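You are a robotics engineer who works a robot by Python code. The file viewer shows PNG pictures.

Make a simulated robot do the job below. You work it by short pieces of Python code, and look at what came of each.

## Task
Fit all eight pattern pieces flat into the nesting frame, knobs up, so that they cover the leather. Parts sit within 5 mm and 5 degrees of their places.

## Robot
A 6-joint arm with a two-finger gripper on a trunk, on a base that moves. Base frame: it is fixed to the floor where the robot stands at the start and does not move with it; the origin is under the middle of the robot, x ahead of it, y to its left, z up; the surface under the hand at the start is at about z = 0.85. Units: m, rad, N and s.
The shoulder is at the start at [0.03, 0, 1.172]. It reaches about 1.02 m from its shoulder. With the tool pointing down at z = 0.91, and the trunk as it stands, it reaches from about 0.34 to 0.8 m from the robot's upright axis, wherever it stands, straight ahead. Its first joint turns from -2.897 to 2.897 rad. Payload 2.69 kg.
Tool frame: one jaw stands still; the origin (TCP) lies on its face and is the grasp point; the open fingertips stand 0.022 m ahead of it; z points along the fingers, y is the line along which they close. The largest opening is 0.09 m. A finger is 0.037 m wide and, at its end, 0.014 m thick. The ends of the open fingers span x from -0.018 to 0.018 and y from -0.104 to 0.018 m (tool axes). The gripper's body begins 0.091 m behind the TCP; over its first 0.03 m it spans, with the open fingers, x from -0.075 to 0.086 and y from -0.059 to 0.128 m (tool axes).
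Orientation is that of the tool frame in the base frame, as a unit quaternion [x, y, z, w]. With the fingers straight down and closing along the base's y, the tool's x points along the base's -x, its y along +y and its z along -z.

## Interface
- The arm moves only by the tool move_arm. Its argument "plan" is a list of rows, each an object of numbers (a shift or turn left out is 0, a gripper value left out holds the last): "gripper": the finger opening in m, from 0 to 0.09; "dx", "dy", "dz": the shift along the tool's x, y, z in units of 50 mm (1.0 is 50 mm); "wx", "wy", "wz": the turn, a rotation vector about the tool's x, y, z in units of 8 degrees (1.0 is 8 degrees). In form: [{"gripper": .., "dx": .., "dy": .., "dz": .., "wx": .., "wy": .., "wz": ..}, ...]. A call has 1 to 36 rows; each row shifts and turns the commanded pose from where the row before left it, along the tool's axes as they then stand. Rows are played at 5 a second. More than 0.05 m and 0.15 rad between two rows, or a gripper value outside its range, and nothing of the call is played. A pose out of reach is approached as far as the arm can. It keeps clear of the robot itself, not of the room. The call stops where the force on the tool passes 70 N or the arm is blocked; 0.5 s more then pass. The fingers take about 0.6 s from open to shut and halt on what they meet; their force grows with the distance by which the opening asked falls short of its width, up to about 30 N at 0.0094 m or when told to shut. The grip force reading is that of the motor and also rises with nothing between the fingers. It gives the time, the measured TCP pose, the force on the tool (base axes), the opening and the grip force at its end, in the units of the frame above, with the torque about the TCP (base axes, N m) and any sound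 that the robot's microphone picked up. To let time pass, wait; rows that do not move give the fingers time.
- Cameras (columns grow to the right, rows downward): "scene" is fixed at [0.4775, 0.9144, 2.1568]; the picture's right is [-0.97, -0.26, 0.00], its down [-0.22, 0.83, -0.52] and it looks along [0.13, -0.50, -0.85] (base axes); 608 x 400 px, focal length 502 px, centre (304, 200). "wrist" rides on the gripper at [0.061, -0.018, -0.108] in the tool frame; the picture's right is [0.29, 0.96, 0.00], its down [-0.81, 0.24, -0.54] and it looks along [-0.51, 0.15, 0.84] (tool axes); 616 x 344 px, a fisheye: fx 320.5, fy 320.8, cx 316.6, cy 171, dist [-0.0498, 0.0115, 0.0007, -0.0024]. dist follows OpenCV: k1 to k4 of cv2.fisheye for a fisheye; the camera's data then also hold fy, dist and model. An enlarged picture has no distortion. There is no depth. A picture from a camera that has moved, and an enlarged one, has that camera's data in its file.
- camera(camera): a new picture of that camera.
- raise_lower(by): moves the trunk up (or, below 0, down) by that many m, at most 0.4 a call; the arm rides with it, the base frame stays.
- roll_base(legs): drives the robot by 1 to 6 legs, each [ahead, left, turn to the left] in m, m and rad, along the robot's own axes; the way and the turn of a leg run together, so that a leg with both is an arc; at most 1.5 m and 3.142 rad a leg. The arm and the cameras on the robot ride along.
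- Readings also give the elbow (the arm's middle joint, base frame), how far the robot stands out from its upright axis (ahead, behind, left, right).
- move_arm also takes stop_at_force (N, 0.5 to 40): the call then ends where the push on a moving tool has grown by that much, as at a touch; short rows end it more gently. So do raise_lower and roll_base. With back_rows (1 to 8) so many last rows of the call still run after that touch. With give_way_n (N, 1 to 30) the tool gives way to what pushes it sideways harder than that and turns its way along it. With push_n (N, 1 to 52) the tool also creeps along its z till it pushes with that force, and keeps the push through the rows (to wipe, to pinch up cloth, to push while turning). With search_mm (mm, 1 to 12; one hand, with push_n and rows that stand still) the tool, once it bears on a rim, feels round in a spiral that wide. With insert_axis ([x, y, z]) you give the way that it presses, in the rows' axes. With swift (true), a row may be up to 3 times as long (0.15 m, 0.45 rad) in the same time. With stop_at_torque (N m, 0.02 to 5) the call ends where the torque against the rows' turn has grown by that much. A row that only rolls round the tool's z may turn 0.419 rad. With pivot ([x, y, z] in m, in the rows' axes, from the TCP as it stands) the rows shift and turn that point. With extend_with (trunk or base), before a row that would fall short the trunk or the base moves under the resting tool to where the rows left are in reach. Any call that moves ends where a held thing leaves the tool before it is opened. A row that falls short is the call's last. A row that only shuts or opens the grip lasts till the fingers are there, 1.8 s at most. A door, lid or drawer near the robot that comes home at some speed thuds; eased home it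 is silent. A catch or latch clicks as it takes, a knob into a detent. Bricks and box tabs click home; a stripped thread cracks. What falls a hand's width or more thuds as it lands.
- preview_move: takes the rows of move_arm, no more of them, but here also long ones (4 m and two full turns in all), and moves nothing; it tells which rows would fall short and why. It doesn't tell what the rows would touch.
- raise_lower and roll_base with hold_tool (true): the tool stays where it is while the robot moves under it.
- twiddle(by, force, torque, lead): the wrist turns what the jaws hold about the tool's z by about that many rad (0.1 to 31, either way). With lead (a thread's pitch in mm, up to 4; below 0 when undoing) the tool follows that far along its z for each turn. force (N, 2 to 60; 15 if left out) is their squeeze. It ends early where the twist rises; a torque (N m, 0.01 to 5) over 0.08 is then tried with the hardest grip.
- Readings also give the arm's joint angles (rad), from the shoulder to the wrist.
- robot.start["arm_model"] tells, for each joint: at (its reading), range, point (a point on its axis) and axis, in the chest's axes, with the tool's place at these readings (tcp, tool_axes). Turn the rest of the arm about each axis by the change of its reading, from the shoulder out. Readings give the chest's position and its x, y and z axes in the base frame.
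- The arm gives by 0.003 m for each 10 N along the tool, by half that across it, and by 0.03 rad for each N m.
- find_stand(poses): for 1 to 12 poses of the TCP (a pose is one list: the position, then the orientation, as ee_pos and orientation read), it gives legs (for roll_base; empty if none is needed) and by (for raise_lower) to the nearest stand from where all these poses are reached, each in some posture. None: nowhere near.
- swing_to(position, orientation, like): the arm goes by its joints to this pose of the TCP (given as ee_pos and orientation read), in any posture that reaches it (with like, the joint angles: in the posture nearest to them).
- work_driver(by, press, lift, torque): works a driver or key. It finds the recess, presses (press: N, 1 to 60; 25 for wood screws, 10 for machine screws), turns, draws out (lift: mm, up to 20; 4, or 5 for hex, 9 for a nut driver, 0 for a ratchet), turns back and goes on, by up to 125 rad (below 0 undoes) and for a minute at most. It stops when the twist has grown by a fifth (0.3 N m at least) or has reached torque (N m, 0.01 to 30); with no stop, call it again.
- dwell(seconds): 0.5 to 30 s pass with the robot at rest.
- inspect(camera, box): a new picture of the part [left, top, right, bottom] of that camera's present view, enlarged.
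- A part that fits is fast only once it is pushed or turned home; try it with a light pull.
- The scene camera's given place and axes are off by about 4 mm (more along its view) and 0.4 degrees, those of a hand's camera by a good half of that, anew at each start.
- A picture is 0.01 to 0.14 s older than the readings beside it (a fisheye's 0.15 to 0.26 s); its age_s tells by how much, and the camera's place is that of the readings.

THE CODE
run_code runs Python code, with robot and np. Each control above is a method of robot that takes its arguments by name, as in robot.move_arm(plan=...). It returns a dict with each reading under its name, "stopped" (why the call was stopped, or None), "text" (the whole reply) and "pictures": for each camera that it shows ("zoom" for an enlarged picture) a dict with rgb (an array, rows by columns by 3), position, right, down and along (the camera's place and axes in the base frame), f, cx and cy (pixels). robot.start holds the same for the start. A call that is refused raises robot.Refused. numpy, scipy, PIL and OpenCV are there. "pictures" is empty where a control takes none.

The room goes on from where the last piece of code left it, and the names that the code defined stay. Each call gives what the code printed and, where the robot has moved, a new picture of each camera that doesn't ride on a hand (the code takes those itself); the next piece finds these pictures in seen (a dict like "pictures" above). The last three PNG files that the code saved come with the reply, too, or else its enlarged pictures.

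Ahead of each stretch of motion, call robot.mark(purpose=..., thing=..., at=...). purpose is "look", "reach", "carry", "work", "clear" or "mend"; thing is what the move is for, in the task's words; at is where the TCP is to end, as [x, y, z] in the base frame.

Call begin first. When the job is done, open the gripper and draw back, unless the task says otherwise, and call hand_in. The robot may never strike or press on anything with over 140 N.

Request:
begin()

```text
The code runs in /workdir/runs/start0.
t: 0.0
ee_pos: [0.5136, -0.0636, 1.1024]
orientation: [0.0, 1.0, 0.0, -0.001]
ft_force: [0.2, -0.9, 0.2]
wrist_torque: [0.03, -0.02, -0.01]
finger_gap: 0.0901
gripper_force: 0.1
joint angles: [0.131, 0.323, 0.0, 1.92, 0.0, 0.897, -0.131]
elbow: [0.1946, -0.0239, 1.5424]
trunk travel left (down, up): [-0.24, 0.3]
robot x, y, heading: [0.0015, 0.0031, -0.004]
stands out: [0.6, 0.27, 0.27, 0.27]
chest position: [0.0031, -0.0017, 1.1697]
chest axes: [[1.0, 0.0, -0.0026], [0.0, 1.0, 0.0003], [0.0026, -0.0003, 1.0]]
at 0 s; pictures: scene
```

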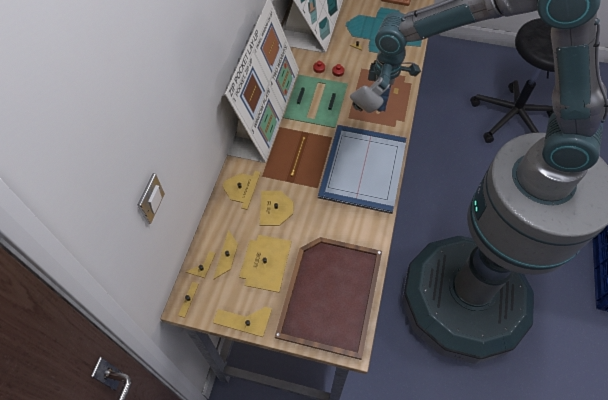

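```python
print({k:v for k,v in robot.start.items() if k not in('pictures','text')})
for k,p in robot.start['pictures'].items(): print(k,{a:b for a,b in p.items() if a!='rgb'})
r=robot.inspect(camera='scene',box=[160,150,400,380])
z=r['pictures']['zoom']; print({a:b for a,b in z.items() if a!='rgb'}, z['rgb'].shape)
r=robot.camera(camera='wrist')
from PIL import Image
Image.fromarray(z['rgb']).save('z.png')
Image.fromarray(r['pictures']['wrist']['rgb']).save('w.png')
print({a:b for a,b in r['pictures']['wrist'].items() if a!='rgb'})
```

```text
{'stopped': None, 't': 0.0, 'ee_pos': [0.5136, -0.0636, 1.1024], 'orientation': [0.0, 1.0, 0.0, -0.001], 'ft_force': [0.2, -0.9, 0.2], 'wrist_torque': [0.03, -0.02, -0.01], 'finger_gap': 0.0901, 'gripper_force': 0.1, 'joint angles': [0.131, 0.323, 0.0, 1.92, 0.0, 0.897, -0.131], 'elbow': [0.1946, -0.0239, 1.5424], 'trunk travel left (down, up)': [-0.24, 0.3], 'robot x, y, heading': [0.0015, 0.0031, -0.004], 'stands out': [0.6, 0.27, 0.27, 0.27], 'chest position': [0.0031, -0.0017, 1.1697], 'chest axes': [[1.0, 0.0, -0.0026], [0.0, 1.0, 0.0003], [0.0026, -0.0003, 1.0]], 'arm_model': {'at': [0.13055, 0.32306, 0.0, 1.91986, 0.00017, 0.8971, -0.13055], 'range': [[-2.86234, 2.86234], [-1.46608, 2.05949], [0.0, 0.0], [0.03491, 2.56563], [-2.86234, 2.86234], [-2.00713, 2.00713], [-3.00197, 3.00197]], 'point': [[0.0274, 0.0003, -0.1724], [0.0269, 0.0004, 0.0007], [0.0649, -0.0046, 0.1162], [0.1907, -0.0212, 0.3733], [0.3082, -0.0366, 0.3299], [0.5062, -0.0625, 0.1719], [0.5065, -0.0626, 0.1019]], 'axis': [[0.0026, -0.0003, -1.0], [0.1301, 0.9915, 0.0], [0.0, 0.0, 0.0], [0.1301, 0.9915, 0.0], [0.7775, -0.102, -0.6205], [0.1302, 0.9915, 0.0001], [0.0043, -0.0004, -1.0]], 'slides': [False, False, False, False, False, False, False], 'tcp': [0.5072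, -0.0627, -0.0661], 'tool_axes': [[-1.0, 0.0, -0.0043], [0.0, 1.0, -0.0004], [0.0043, -0.0004, -1.0]]}}
scene {'position': array([0.4775, 0.9144, 2.1568]), 'right': array([-0.9669, -0.2551,  0.    ]), 'down': array([-0.2178,  0.8254, -0.5209]), 'along': array([ 0.1329, -0.5037, -0.8536]), 'f': 502.3, 'cx': 304.0, 'cy': 200.0, 'age_s': 0.102}
wrist {'position': array([ 0.4533, -0.0805,  1.2104]), 'right': array([-2.887e-01,  9.574e-01,  5.000e-04]), 'down': array([0.8086, 0.2435, 0.5357]), 'along': array([ 0.5127,  0.1551, -0.8444]), 'f': 320.5, 'cx': 316.6, 'cy': 171.0, 'fy': 320.8, 'dist': array([-0.0498,  0.0115,  0.0007, -0.0024]), 'model': 'fisheye', 'age_s': 0.245}
{'position': array([0.4775, 0.9144, 2.1568]), 'right': array([-0.9669, -0.2551,  0.    ]), 'down': array([-0.2178,  0.8254, -0.5209]), 'along': array([ 0.1329, -0.5037, -0.8536]), 'f': 873.5, 'cx': 345.7, 'cy': 87.0, 'age_s': 0.102} (400, 608, 3)
{'position': array([ 0.4533, -0.0805,  1.2104]), 'right': array([-2.887e-01,  9.574e-01,  5.000e-04]), 'down': array([0.8086, 0.2435, 0.5357]), 'along': array([ 0.5127,  0.1551, -0.8444]), 'f': 320.5, 'cx': 316.6, 'cy': 171.0, 'fy': 320.8, 'dist': array([-0.0498,  0.0115,  0.0007, -0.0024]), 'model': 'fisheye', 'age_s': 0.245}
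at 0 s; pictures: z.png, w.png
```

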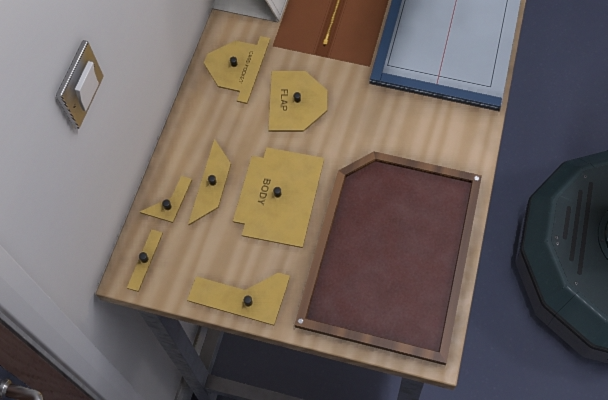

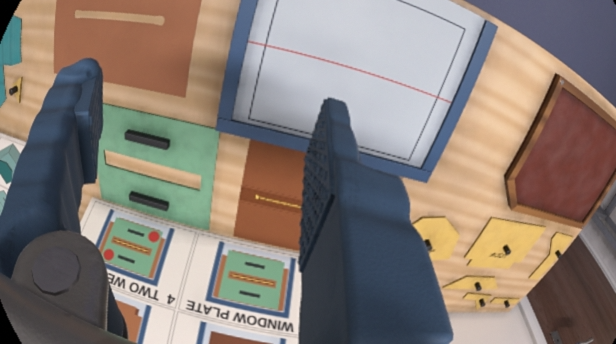

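```python
for i,b in enumerate([[280,0,440,105],[326,24,386,64],[210,0,350,170]]):
    r=robot.inspect(camera='scene',box=b)
    z=r['pictures']['zoom']; print({a:b for a,b in z.items() if a!='rgb'}, z['rgb'].shape)
    Image.fromarray(z['rgb']).resize((1216,800),Image.LANCZOS).save(f'z{i}.png')
```

```text
{'position': array([0.4775, 0.9144, 2.1568]), 'right': array([-0.9669, -0.2551,  0.    ]), 'down': array([-0.2178,  0.8254, -0.5209]), 'along': array([ 0.1329, -0.5037, -0.8536]), 'f': 1908.6, 'cx': 91.2, 'cy': 760.0, 'age_s': 0.102} (400, 608, 3)
{'position': array([0.4775, 0.9144, 2.1568]), 'right': array([-0.9669, -0.2551,  0.    ]), 'down': array([-0.2178,  0.8254, -0.5209]), 'along': array([ 0.1329, -0.5037, -0.8536]), 'f': 5022.6, 'cx': -216.0, 'cy': 1760.0, 'age_s': 0.102} (400, 608, 3)
{'position': array([0.4775, 0.9144, 2.1568]), 'right': array([-0.9669, -0.2551,  0.    ]), 'down': array([-0.2178,  0.8254, -0.5209]), 'along': array([ 0.1329, -0.5037, -0.8536]), 'f': 1181.8, 'cx': 360.5, 'cy': 470.6, 'age_s': 0.102} (400, 608, 3)
at 0 s; pictures: z0.png, z1.png, z2.png
```

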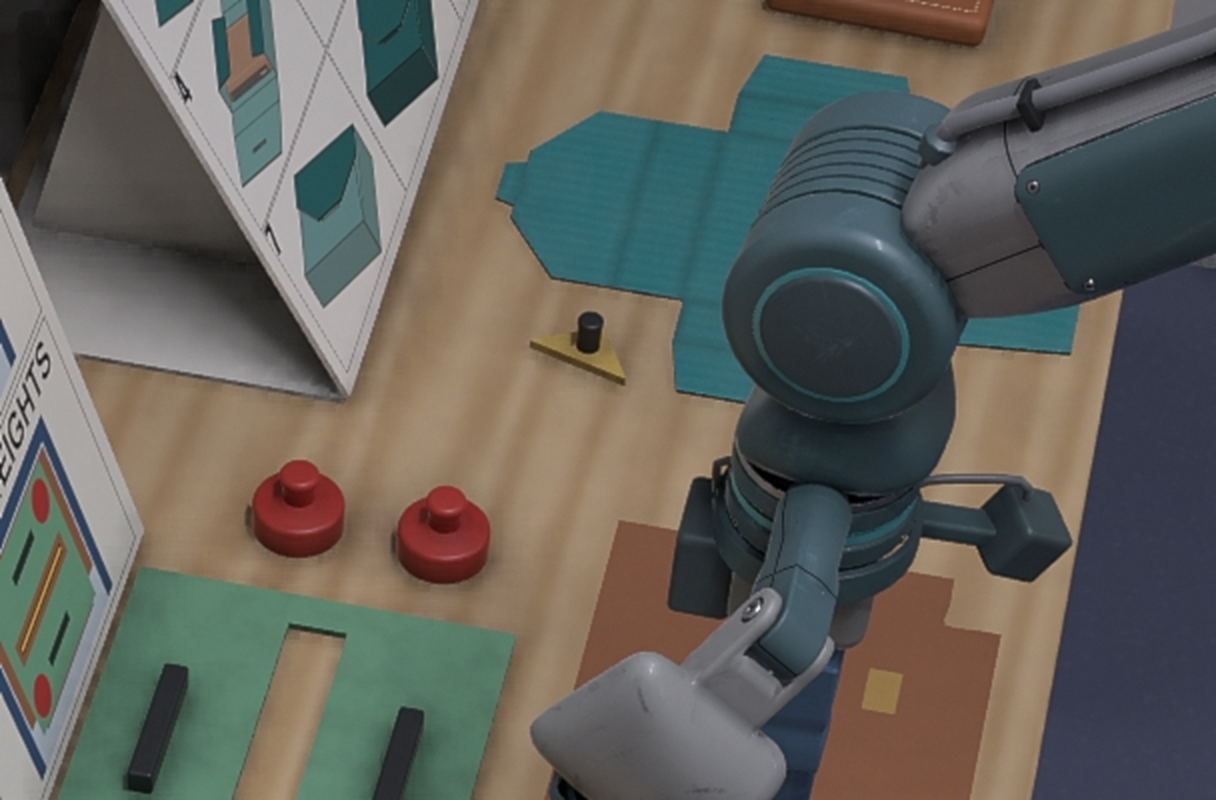

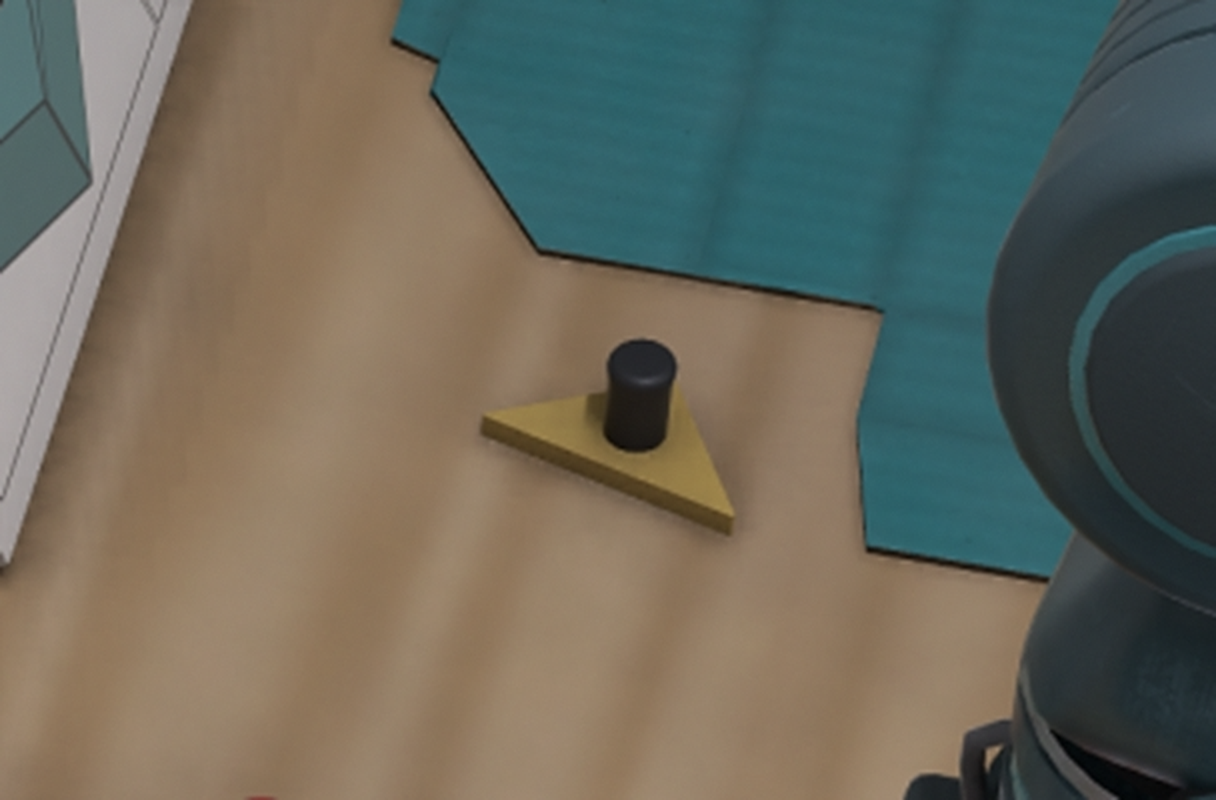

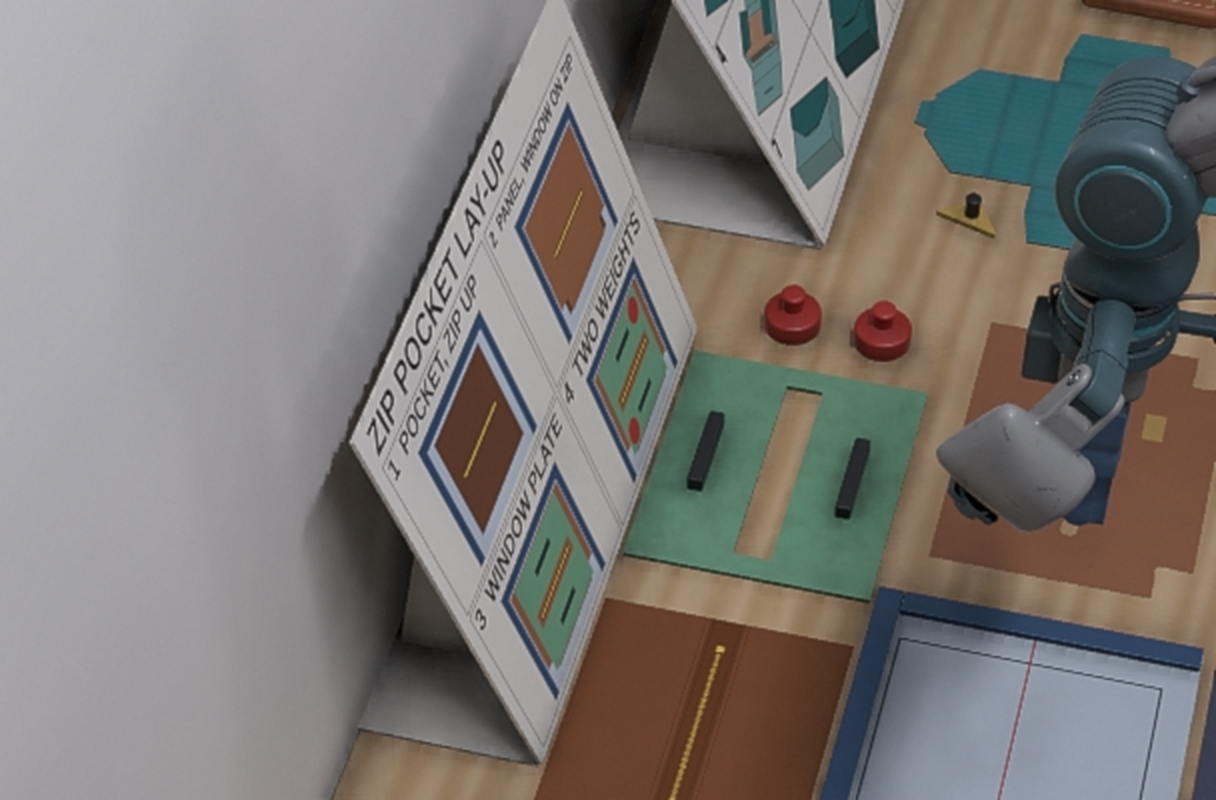

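```python
import cv2
from scipy.spatial.transform import Rotation as Rot
def proj(p,P):
    P=np.asarray(P,float); d=P-p['position']
    x=d@p['right']; y=d@p['down']; z=d@p['along']
    if p.get('model')=='fisheye':
        r=np.hypot(x,y); th=np.arctan2(r,z); k=p['dist']
        td=th*(1+k[0]*th**2+k[1]*th**4+k[2]*th**6+k[3]*th**8)
        s=td/np.maximum(r,1e-12)
        return np.stack([p['cx']+p['f']*x*s,p['cy']+p['fy']*y*s],-1)
    return np.stack([p['cx']+p['f']*x/z,p['cy']+p['f']*y/z],-1)
def ray(p,uv):
    uv=np.asarray(uv,float)
    x=(uv[...,0]-p['cx'])/p['f']; y=(uv[...,1]-p['cy'])/p.get('fy',p['f'])
    if p.get('model')=='fisheye':
        td=np.hypot(x,y); th=td.copy(); k=p['dist']
        for _ in range(20): th=td/(1+k[0]*th**2+k[1]*th**4+k[2]*th**6+k[3]*th**8)
        s=np.tan(th)/np.maximum(td,1e-12); x=x*s;y=y*s
    return x[...,None]*p['right']+y[...,None]*p['down']+p['along']
def back(p,uv,z):
    d=ray(p,uv); t=(z-p['position'][2])/d[...,2]
    return p['position']+t[...,None]*d
# ortho: image up = +x, image left = +y
def ortho(pics,x0,x1,y0,y1,z,res=0.0005):
    xs=x1-(np.arange(int(round((x1-x0)/res)))+.5)*res; ys=y1-(np.arange(int(round((y1-y0)/res)))+.5)*res
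    X,Y=np.meshgrid(xs,ys,indexing='ij'); P=np.stack([X,Y,np.full_like(X,z)],-1)
    acc=np.zeros(X.shape+(3,)); W=np.zeros(X.shape)
    for p in pics:
        uv=(proj(p,P)-0.5).astype(np.float32); h,w=p['rgb'].shape[:2]
        wt=np.clip(np.minimum(np.minimum(uv[...,0],w-1-uv[...,0]),np.minimum(uv[...,1],h-1-uv[...,1])),0,30)
        wt=wt*(((P-p['position'])@p['along'])>0)
        im=cv2.remap(p['rgb'],uv[...,0],uv[...,1],cv2.INTER_CUBIC)
        acc+=im*wt[...,None]; W+=wt
    return (acc/np.maximum(W,1e-6)[...,None]).astype(np.uint8)
def tiles(l,t,r,b,cam='scene',w=100,h=66):
    out=[]
    for y in np.linspace(t,b-h,max(1,int(np.ceil((b-t-h)/(h*0.8)))+1)):
        for x in np.linspace(l,r-w,max(1,int(np.ceil((r-l-w)/(w*0.8)))+1)):
            out.append(robot.inspect(camera=cam,box=[int(x),int(y),int(x)+w,int(y)+h])['pictures']['zoom'])
    return out
T0=tiles(165,160,395,375)
print(len(T0))
O=ortho(T0,0.28,0.88,0.22,0.72,0.856)
Image.fromarray(O).save('o.png')
```

```text
12
at 0 s; pictures: o.png
```

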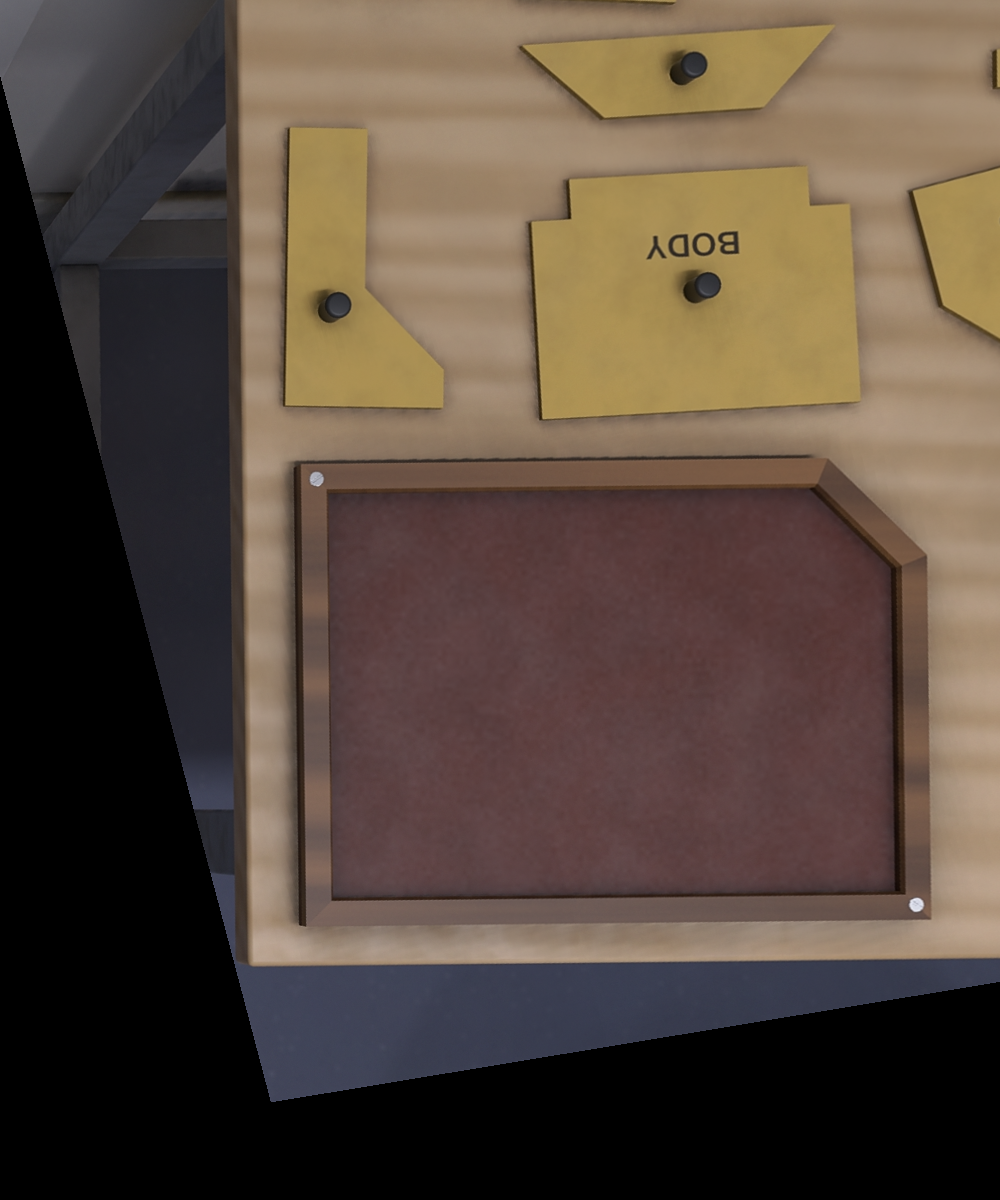

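```python
X0,X1,Y0,Y1=0.38,1.0,0.04,0.64
O=ortho(T0,X0,X1,Y0,Y1,0.856)
Image.fromarray(O).save('o.png')
T1=[robot.inspect(camera='scene',box=[306,11,406,77])['pictures']['zoom']]
c=back(robot.start['pictures']['scene'],[356,44],0.856);print(c)
O1=ortho(T1,c[0]-.1,c[0]+.1,c[1]-.1,c[1]+.1,0.856,res=0.00025)
Image.fromarray(O1).save('o1.png')
```

```text
[ 0.66636213 -0.56433011  0.856     ]
at 0 s; pictures: o.png, o1.png
```

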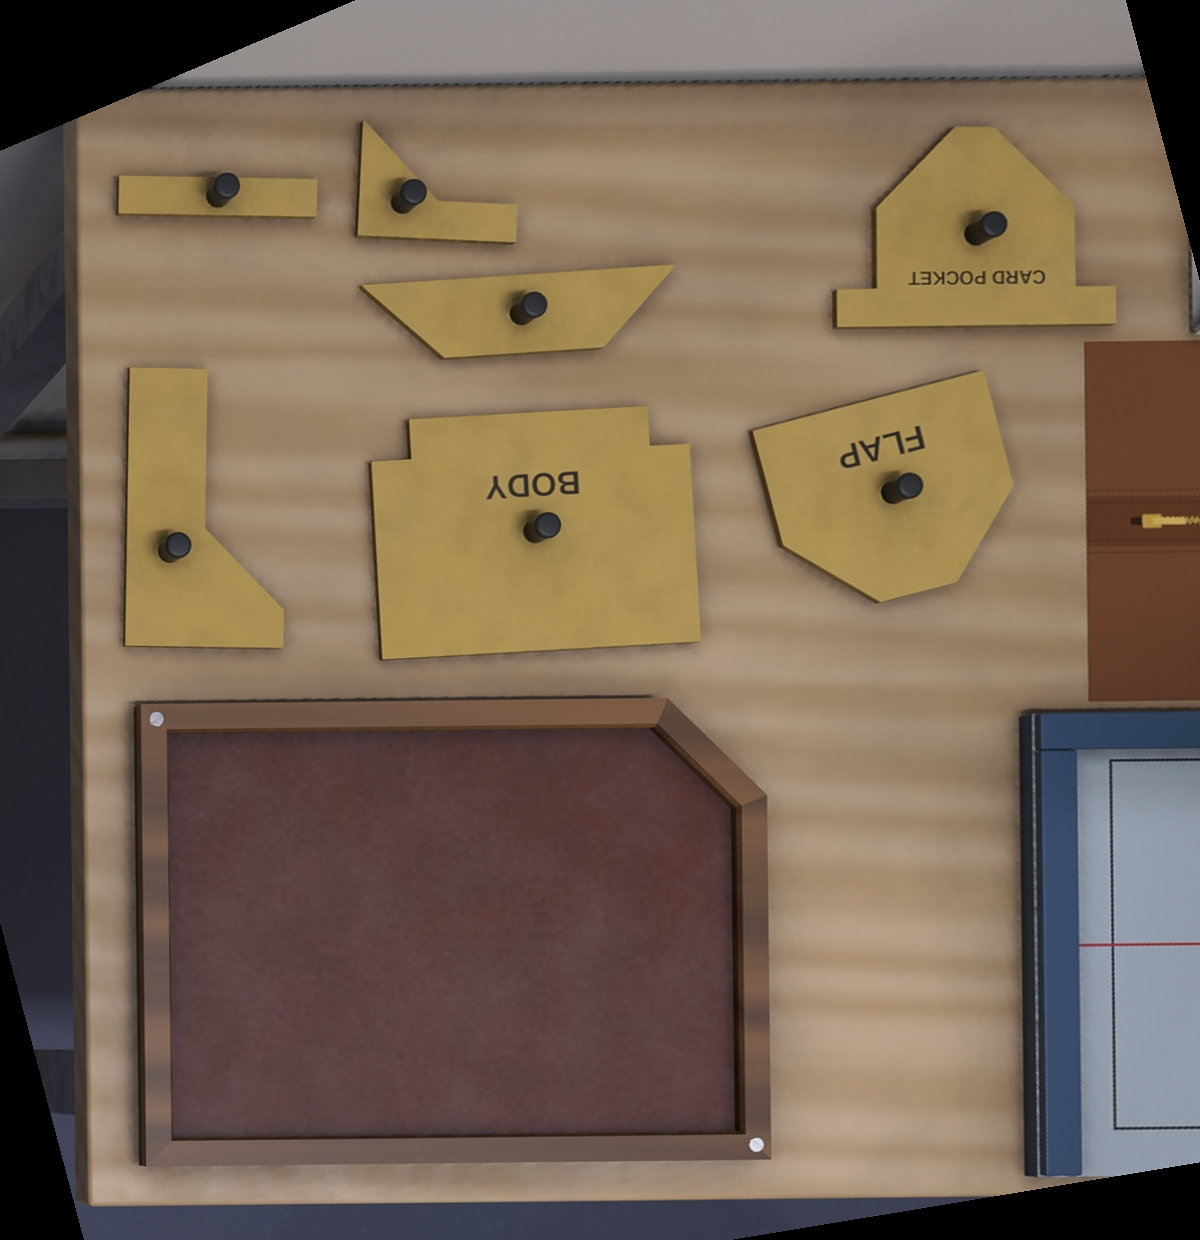

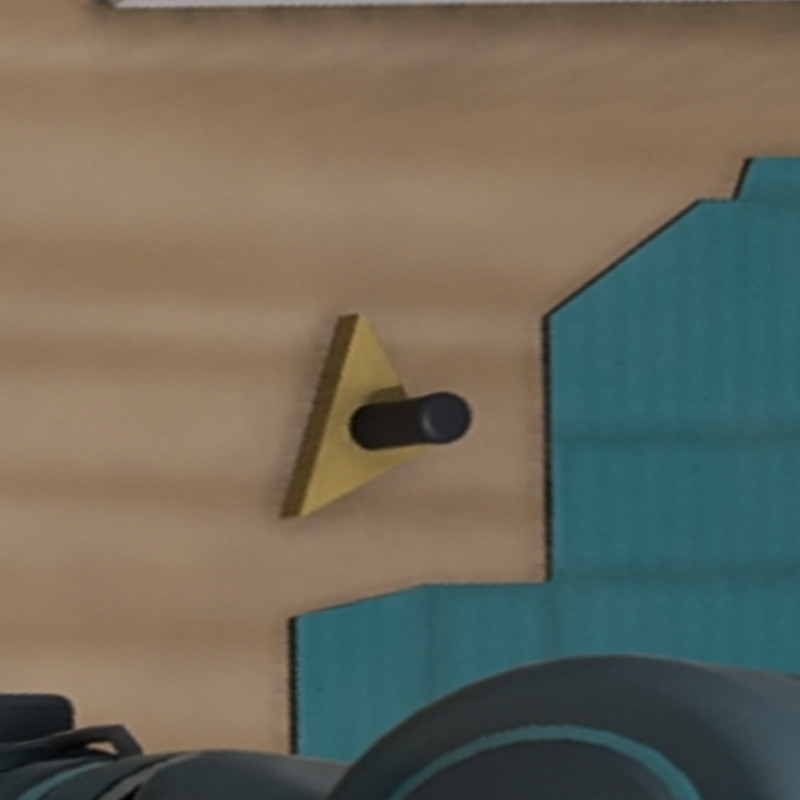

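```python
SH={'strip':[(0,0),(5,0),(5,1),(0,1)],
'hook':[(0,0),(4,0),(4,1),(2,1),(0,3)],
'trap':[(2,0),(6,0),(8,2),(0,2)],
'card':[(0,0),(7,0),(7,1),(6,1),(6,3),(4,5),(3,5),(1,3),(1,1),(0,1)],
'L':[(0,0),(4,0),(4,1),(2,3),(2,7),(0,7)],
'body':[(0,0),(8,0),(8,5),(7,5),(7,6),(1,6),(1,5),(0,5)],
'flap':[(2,0),(4,0),(6,2),(6,5),(0,5),(0,2)],
'tri':[(0,0),(2,0),(0,2)]}
FR=[(0,0),(14,0),(14,8),(12,10),(0,10)]
def cells(poly):
    poly=np.array(poly,np.float32); s=set()
    for i in range(int(poly[:,0].min()),int(poly[:,0].max())):
        for j in range(int(poly[:,1].min()),int(poly[:,1].max())):
            for k,(a,b) in enumerate([(.5,.2),(.8,.5),(.5,.8),(.2,.5)]):
                if cv2.pointPolygonTest(poly,(i+a,j+b),False)>0: s.add((i,j,k))
    return frozenset(s)
F=cells(FR)
def R2(a): return np.array([[np.cos(a),-np.sin(a)],[np.sin(a),np.cos(a)]])
opts={}
for n,s in SH.items():
    o={}
    for r in range(4):
        p=np.round(np.array(s)@R2(r*np.pi/2).T).astype(int); c=cells(p)
        for dx in range(-10,25):
            for dy in range(-10,22):
                cc=frozenset((i+dx,j+dy,k) for i,j,k in c)
                if cc<=F and cc not in o: o[cc]=(r,dx,dy)
    opts[n]=o
sols=[]
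def rec(free,left,cur):
    if not left: sols.append(dict(cur)); return
    m=min(free)
    for n in left:
        for cc,v in opts[n].items():
            if m in cc and cc<=free: rec(free-cc,[a for a in left if a!=n],cur+[(n,v)])
rec(F,list(SH),[])
print(len(sols)); 
ims=[]
for s in sols:
    print(s); im=np.full((440,600,3),255,np.uint8)
    for n,(r,dx,dy) in s.items():
        p=np.array(SH[n])@R2(r*np.pi/2).T+[dx,dy]; q=np.c_[20+p[:,0]*40,420-p[:,1]*40].round().astype(np.int32)
        cv2.polylines(im,[q],True,(0,0,0),2); M=cv2.moments(q); cv2.putText(im,n,(int(M['m10']/M['m00'])-15,int(M['m01']/M['m00'])),0,.5,(255,0,0))
    ims.append(im)
Image.fromarray(np.vstack(ims[:4])).save('s.png')
```

```text
1
{'strip': (1, 1, 0), 'body': (2, 8, 10), 'L': (3, 1, 4), 'trap': (2, 10, 2), 'card': (2, 14, 5), 'flap': (2, 14, 10), 'tri': (3, 8, 10), 'hook': (1, 14, 0)}
at 0 s; pictures: s.png
```

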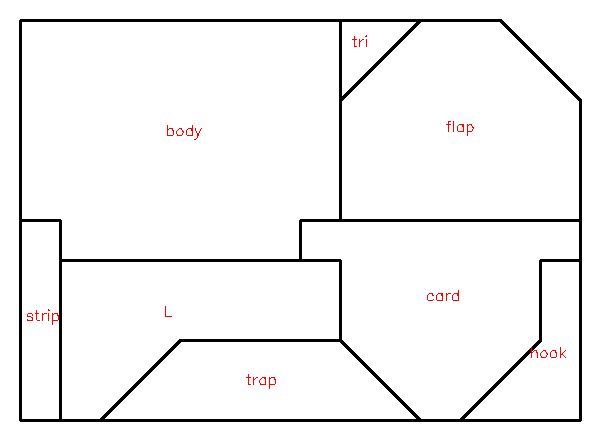

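```python
SOL=sols[0]
S=robot.start['pictures']['scene']
za=robot.inspect(camera='scene',box=[150,300,290,400])['pictures']['zoom']
zb=robot.inspect(camera='scene',box=[320,20,460,120])['pictures']['zoom']
Image.fromarray(za['rgb']).resize((1216,800),Image.LANCZOS).save('z0.png')
im=np.array(Image.fromarray(zb['rgb']).resize((1216,800),Image.LANCZOS))
Rt=Rot.from_quat(robot.start['orientation']).as_matrix(); pt=np.array(robot.start['ee_pos'])
def tp(v): return pt+Rt@np.array(v)
for v,c in [([0,0,0],(255,0,0)),([0.061,-0.018,-0.108],(0,255,0)),([0,0,.022],(255,255,0)),([0,-0.09,.022],(255,255,0))]:
    q=proj(zb,tp(v))*2; cv2.circle(im,tuple(q.round().astype(int)),4,c,-1)
for zz in(-0.091,-0.121):
    q=np.array([proj(zb,tp([a,b,zz]))*2 for a,b in[(-.075,-.059),(.086,-.059),(.086,.128),(-.075,.128)]]).round().astype(np.int32)
    cv2.polylines(im,[q],True,(255,0,255),1)
Image.fromarray(im).save('z1.png')
zc=robot.inspect(camera='wrist',box=[0,0,616,344])['pictures']['zoom']
print({a:b for a,b in zc.items() if a!='rgb'},zc['rgb'].shape)
Image.fromarray(zc['rgb']).resize((1232,688),Image.LANCZOS).save('z2.png')
```

```text
{'position': array([ 0.4533, -0.0805,  1.2104]), 'right': array([-2.887e-01,  9.574e-01,  5.000e-04]), 'down': array([0.8086, 0.2435, 0.5357]), 'along': array([ 0.5127,  0.1551, -0.8444]), 'f': 143.6, 'cx': 307.8, 'cy': 307.8, 'age_s': 0.245} (616, 616, 3)
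at 0 s; pictures: z0.png, z1.png, z2.png
```

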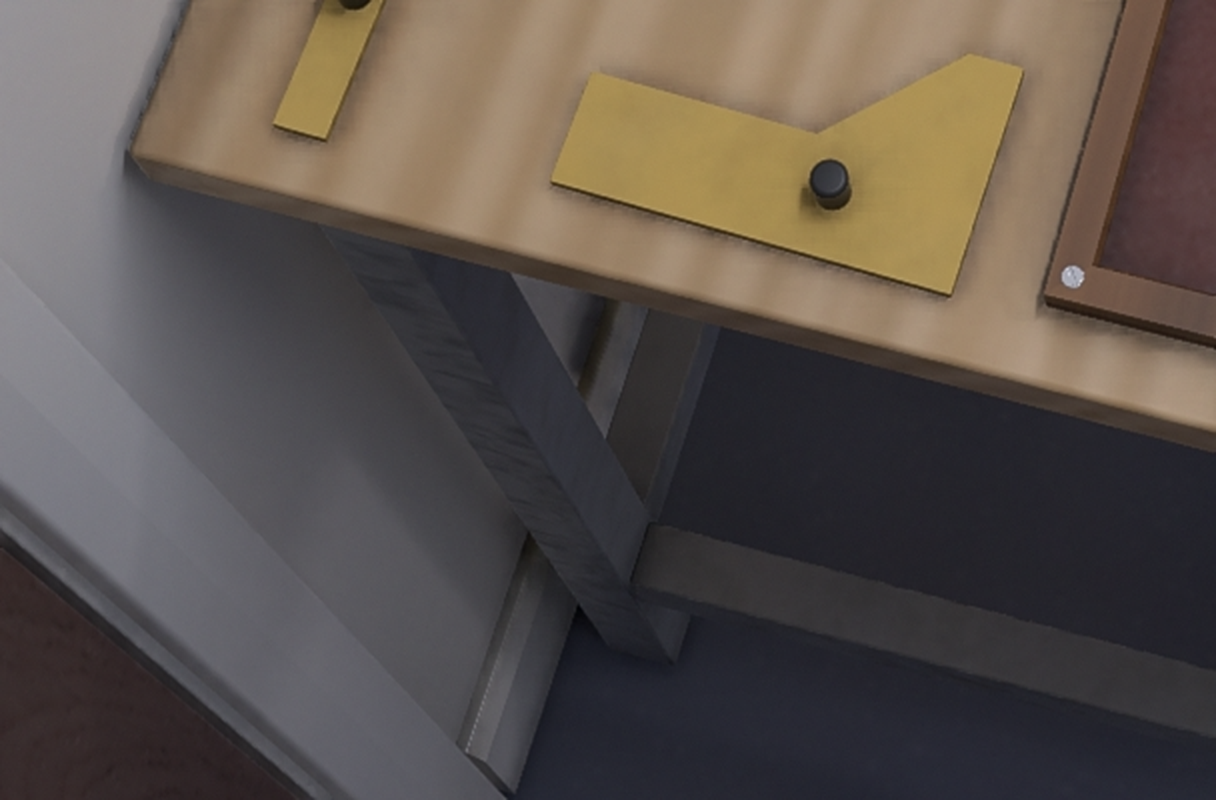

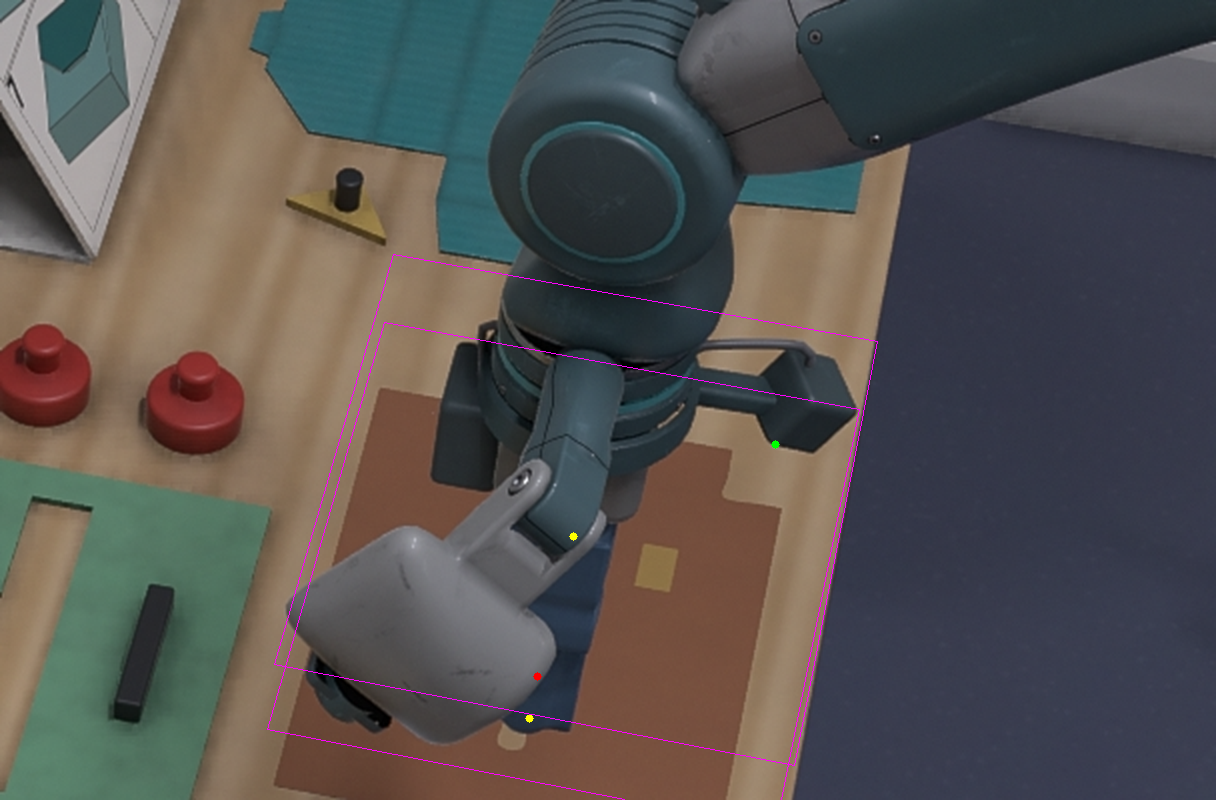

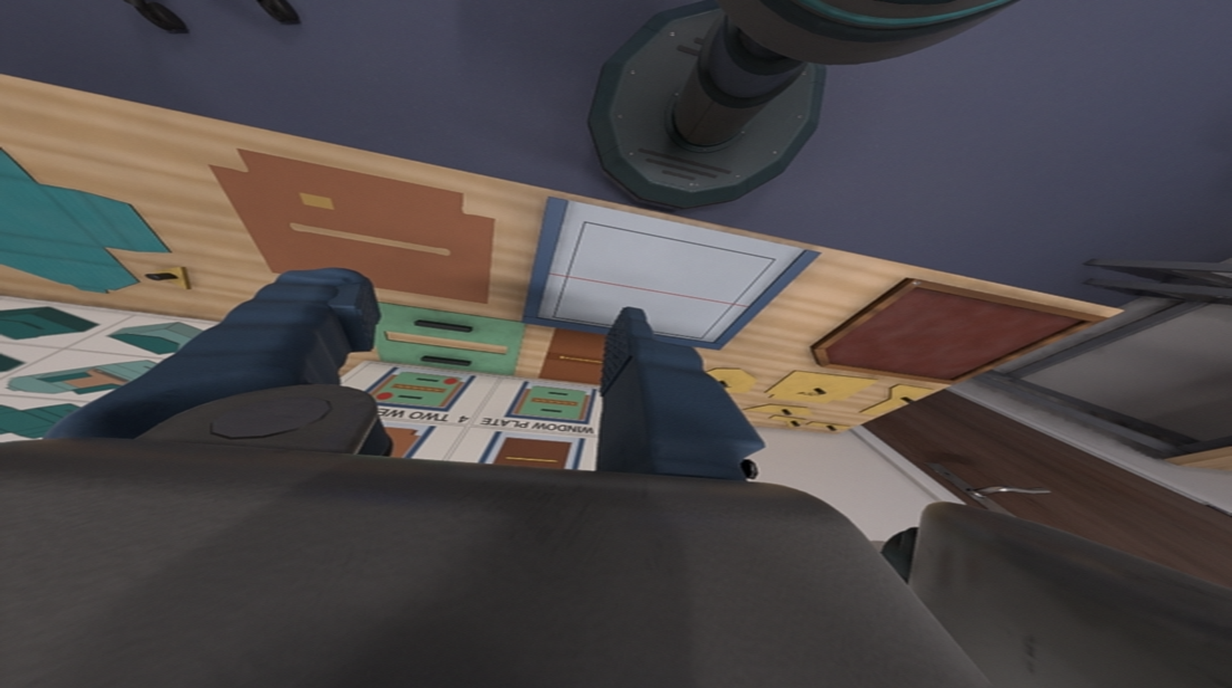

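```python
from scipy.optimize import least_squares
from scipy import ndimage as ndi
print('skirting',back(za,np.array([[580,612],[517,795]])/2,0), back(za,np.array([[527,540],[463,750]])/2,0.1))
print('table corner',back(za,np.array([[131,155],[190,0]])/2,0.85))
for uv in [(152,198),(155,174),(165,192),(150,224),(138,206)]:
    d=ray(S,uv); t=(0.965-S['position'][0])/d[0]; print('switch',S['position']+t*d)
def centroid(p):
    M=cv2.moments(np.array(p,np.float32)); return np.array([M['m10'],M['m01']])/M['m00']
def inset(p,d):
    p=np.array(p,float); n=len(p); out=[]
    for i in range(n):
        a,b,c=p[i-1],p[i],p[(i+1)%n]
        e1=(b-a)/np.linalg.norm(b-a); e2=(c-b)/np.linalg.norm(c-b)
        n1=np.array([-e1[1],e1[0]]); n2=np.array([-e2[1],e2[0]])
        out.append(b+d*(n1+n2)/(1+n1@n2))
    return np.array(out)
U=0.02
CEN={n:centroid(s) for n,s in SH.items()}; CEN['frame']=np.array([7,5.])
SHA=dict(SH,frame=FR)
def poly(n,pose,ins,z,u=U):
    p=inset((np.array(SHA[n])-CEN[n])*u,ins)@R2(pose[2]-np.pi/2).T+pose[:2]
    return np.c_[p,np.full(len(p),z)]
def yel(rgb): 
    r=rgb.astype(np.float32); return (r[...,0]+r[...,1])/2-r[...,2]
def edge_pts(p,P,w=0.002,step=0.002,marg=0.002,feat=yel,minc=8,sign=1,mask=None):
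    """returns list (edge idx, uv, contrast); feature falls going outward if sign=1"""
    key='_'+feat.__name__
    if key not in p: p[key]=ndi.gaussian_filter(feat(p['rgb']),0.8)
    I=p[key]; h,wd=I.shape; out=[]
    nz=np.cross(P[1]-P[0],P[-1]-P[0]); nz/=np.linalg.norm(nz); nz*=np.sign(nz[2])
    for i in range(len(P)):
        a,b=P[i],P[(i+1)%len(P)]; L=np.linalg.norm(b-a); e=(b-a)/L; nn=np.cross(e,nz)
        ss=np.linspace(-w,w,41)
        for t in np.arange(marg,L-marg+1e-9,step):
            Q=a+t*e+ss[:,None,None]*nn+np.linspace(-step/2,step/2,5)[None,:,None]*e
            if ((Q-p['position'])@p['along']).min()<0.02: continue
            uv=proj(p,Q)
            if uv[...,0].min()<2 or uv[...,1].min()<2 or uv[...,0].max()>wd-2 or uv[...,1].max()>h-2: continue
            v=ndi.map_coordinates(I,[uv[...,1]-.5,uv[...,0]-.5],order=1).mean(1)*sign
            pxs=np.linalg.norm(uv[-1,2]-uv[0,2])/40
            g=-ndi.gaussian_filter1d(v,max(0.7,0.6/pxs),order=1,mode='nearest'); k=np.argmax(g)
            if k<2 or k>38: continue
            m=int(np.clip(2.5/pxs,2,15)); con=v[max(k-m,0)]-v[min(k+m,40)]
            if con<minc: continue
            if mask is not None:
                ui=uv[max(k-m,0),2].astype(int); uo=uv[min(k+m,40),2].astype(int)
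                if not mask(p['rgb'][ui[1],ui[0]].astype(float),p['rgb'][uo[1],uo[0]].astype(float)): continue
            dk=0.5*(g[k-1]-g[k+1])/(g[k-1]-2*g[k]+g[k+1])
            out.append((i,proj(p,a+t*e+(ss[k]+dk*(ss[1]-ss[0]))*nn),con))
    return out
def edge_res(p,P,idx,uv):
    Q=back(p,uv,P[0,2]); a=P[idx]; b=P[(idx+1)%len(P)]; e=(b-a)[:,:2]; e/=np.linalg.norm(e,axis=1)[:,None]
    d=(Q-a)[:,:2]; return d[:,0]*e[:,1]-d[:,1]*e[:,0]
def o2w(u,v): return np.array([X1-v*0.0005,Y1-u*0.0005])
init={'strip':((119,214),(317,217)),'hook':((359,235),(516,242)),'trap':((444,358),(604,347)),'card':((837,327),(1116,324)),'L':((126,645),(283,648)),'body':((382,659),(701,641)),'flap':((880,602),(957,582))}
POSE={}
for n,(a,b) in init.items():
    th=np.arctan2(-(b[1]-a[1]),b[0]-a[0]); q=poly(n,np.array([0,0,th]),0.0005,0)[0,:2]
    POSE[n]=np.r_[o2w(*a)-q,th]
POSE['tri']=np.array([0.6603,-0.5585,np.radians(118.5)])
def fit(n,pics,pose,z,ins=0.0005,free=False,ws=(0.003,0.0015),**kw):
    x=np.r_[pose,ins,U]
    for w in ws:
        P=poly(n,x[:3],x[3],z,x[4]); obs=[]
        for p in pics:
            e=edge_pts(p,P,w=w,**kw)
            if e: obs.append((p,np.array([a[0] for a in e]),np.array([a[1] for a in e])))
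        nf=3+int(free)
        def f(y):
            y=np.r_[y,x[nf:]]; P=poly(n,y[:3],y[3],z,y[4]); return np.concatenate([edge_res(p,P,i,uv) for p,i,uv in obs])*1000
        s=least_squares(f,x[:nf],loss='cauchy',f_scale=0.2,x_scale=[1e-3,1e-3,1e-2,1e-3,1e-4][:nf]); x[:nf]=s.x
    return x,np.median(np.abs(s.fun)),len(s.fun),obs
np.set_printoptions(precision=4,suppress=True,linewidth=150)
PS={}
for n in SH:
    x,m,k,_=fit(n,T1 if n=='tri' else T0,POSE[n],0.856,free=1 if n=='tri' else 2)
    PS[n]=x[:3].copy(); print(n,x[:2],round(np.degrees(x[2]),2),'inset',round(x[3]*1000,2),'unit',round(x[4]*1000,3),round(m,3),k)
```

```text
skirting [[ 9.45227238e-01  5.62379782e-01  0.00000000e+00]
 [ 9.45422146e-01  6.54854910e-01 -4.44089210e-16]] [[0.96094256 0.5527756  0.1       ]
 [0.95629814 0.65417636 0.1       ]]
table corner [[0.95565477 0.60077936 0.85      ]
 [0.95777959 0.54561778 0.85      ]]
switch [0.965      0.42297551 1.18316275]
switch [0.965      0.38192463 1.22177807]
switch [0.965      0.37582918 1.13662515]
switch [0.965      0.46516579 1.13453352]
switch [0.965      0.4705784  1.22499317]
strip [0.9018 0.531 ] -1.0 inset 0.38 unit 20.003 0.029 130
hook [0.8982 0.4296] -2.58 inset 0.46 unit 20.063 0.028 172
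trap [0.8453 0.3794] 3.8 inset 0.45 unit 20.033 0.032 289
card [0.877 0.152] 0.69 inset 0.48 unit 20.075 0.047 359
L [0.7355 0.5488] -0.94 inset 0.5 unit 20.036 0.018 427
body [0.732  0.3723] 3.23 inset 0.73 unit 20.128 0.035 467
flap [0.7574 0.1946] 14.72 inset 1.45 unit 20.414 0.027 373
tri [ 0.6603 -0.5557] 118.6 inset 0.44 unit 20.0 0.023 52
at 0 s; pictures: none, as the robot has not moved
```

```python
ims=[]
for (cx_,cy_) in [(0.637,0.558),(0.62,0.29),(0.43,0.556),(0.433,0.268)]:
    ims.append(np.clip(ortho(T0,cx_-.04,cx_+.04,cy_-.04,cy_+.04,0.856,res=0.000125)*1.5,0,255).astype(np.uint8))
Image.fromarray(np.vstack([np.hstack(ims[:2]),np.hstack(ims[2:])])).save('o.png')
ims=[]
for n in SH:
    c=PS[n]; im=ortho(T1 if n=='tri' else T0,c[0]-.02,c[0]+.02,c[1]-.035,c[1]+.015,0.856,res=0.000125)
    im=np.clip(im*1.5,0,255).astype(np.uint8)
    cv2.drawMarker(im,(120,160),(255,0,0),0,12,1); cv2.putText(im,n,(5,20),0,.7,(255,255,255)); ims.append(im)
Image.fromarray(np.vstack([np.hstack(ims[:4]),np.hstack(ims[4:])])).save('o1.png')
```

```text
at 0 s; pictures: o.png, o1.png
```

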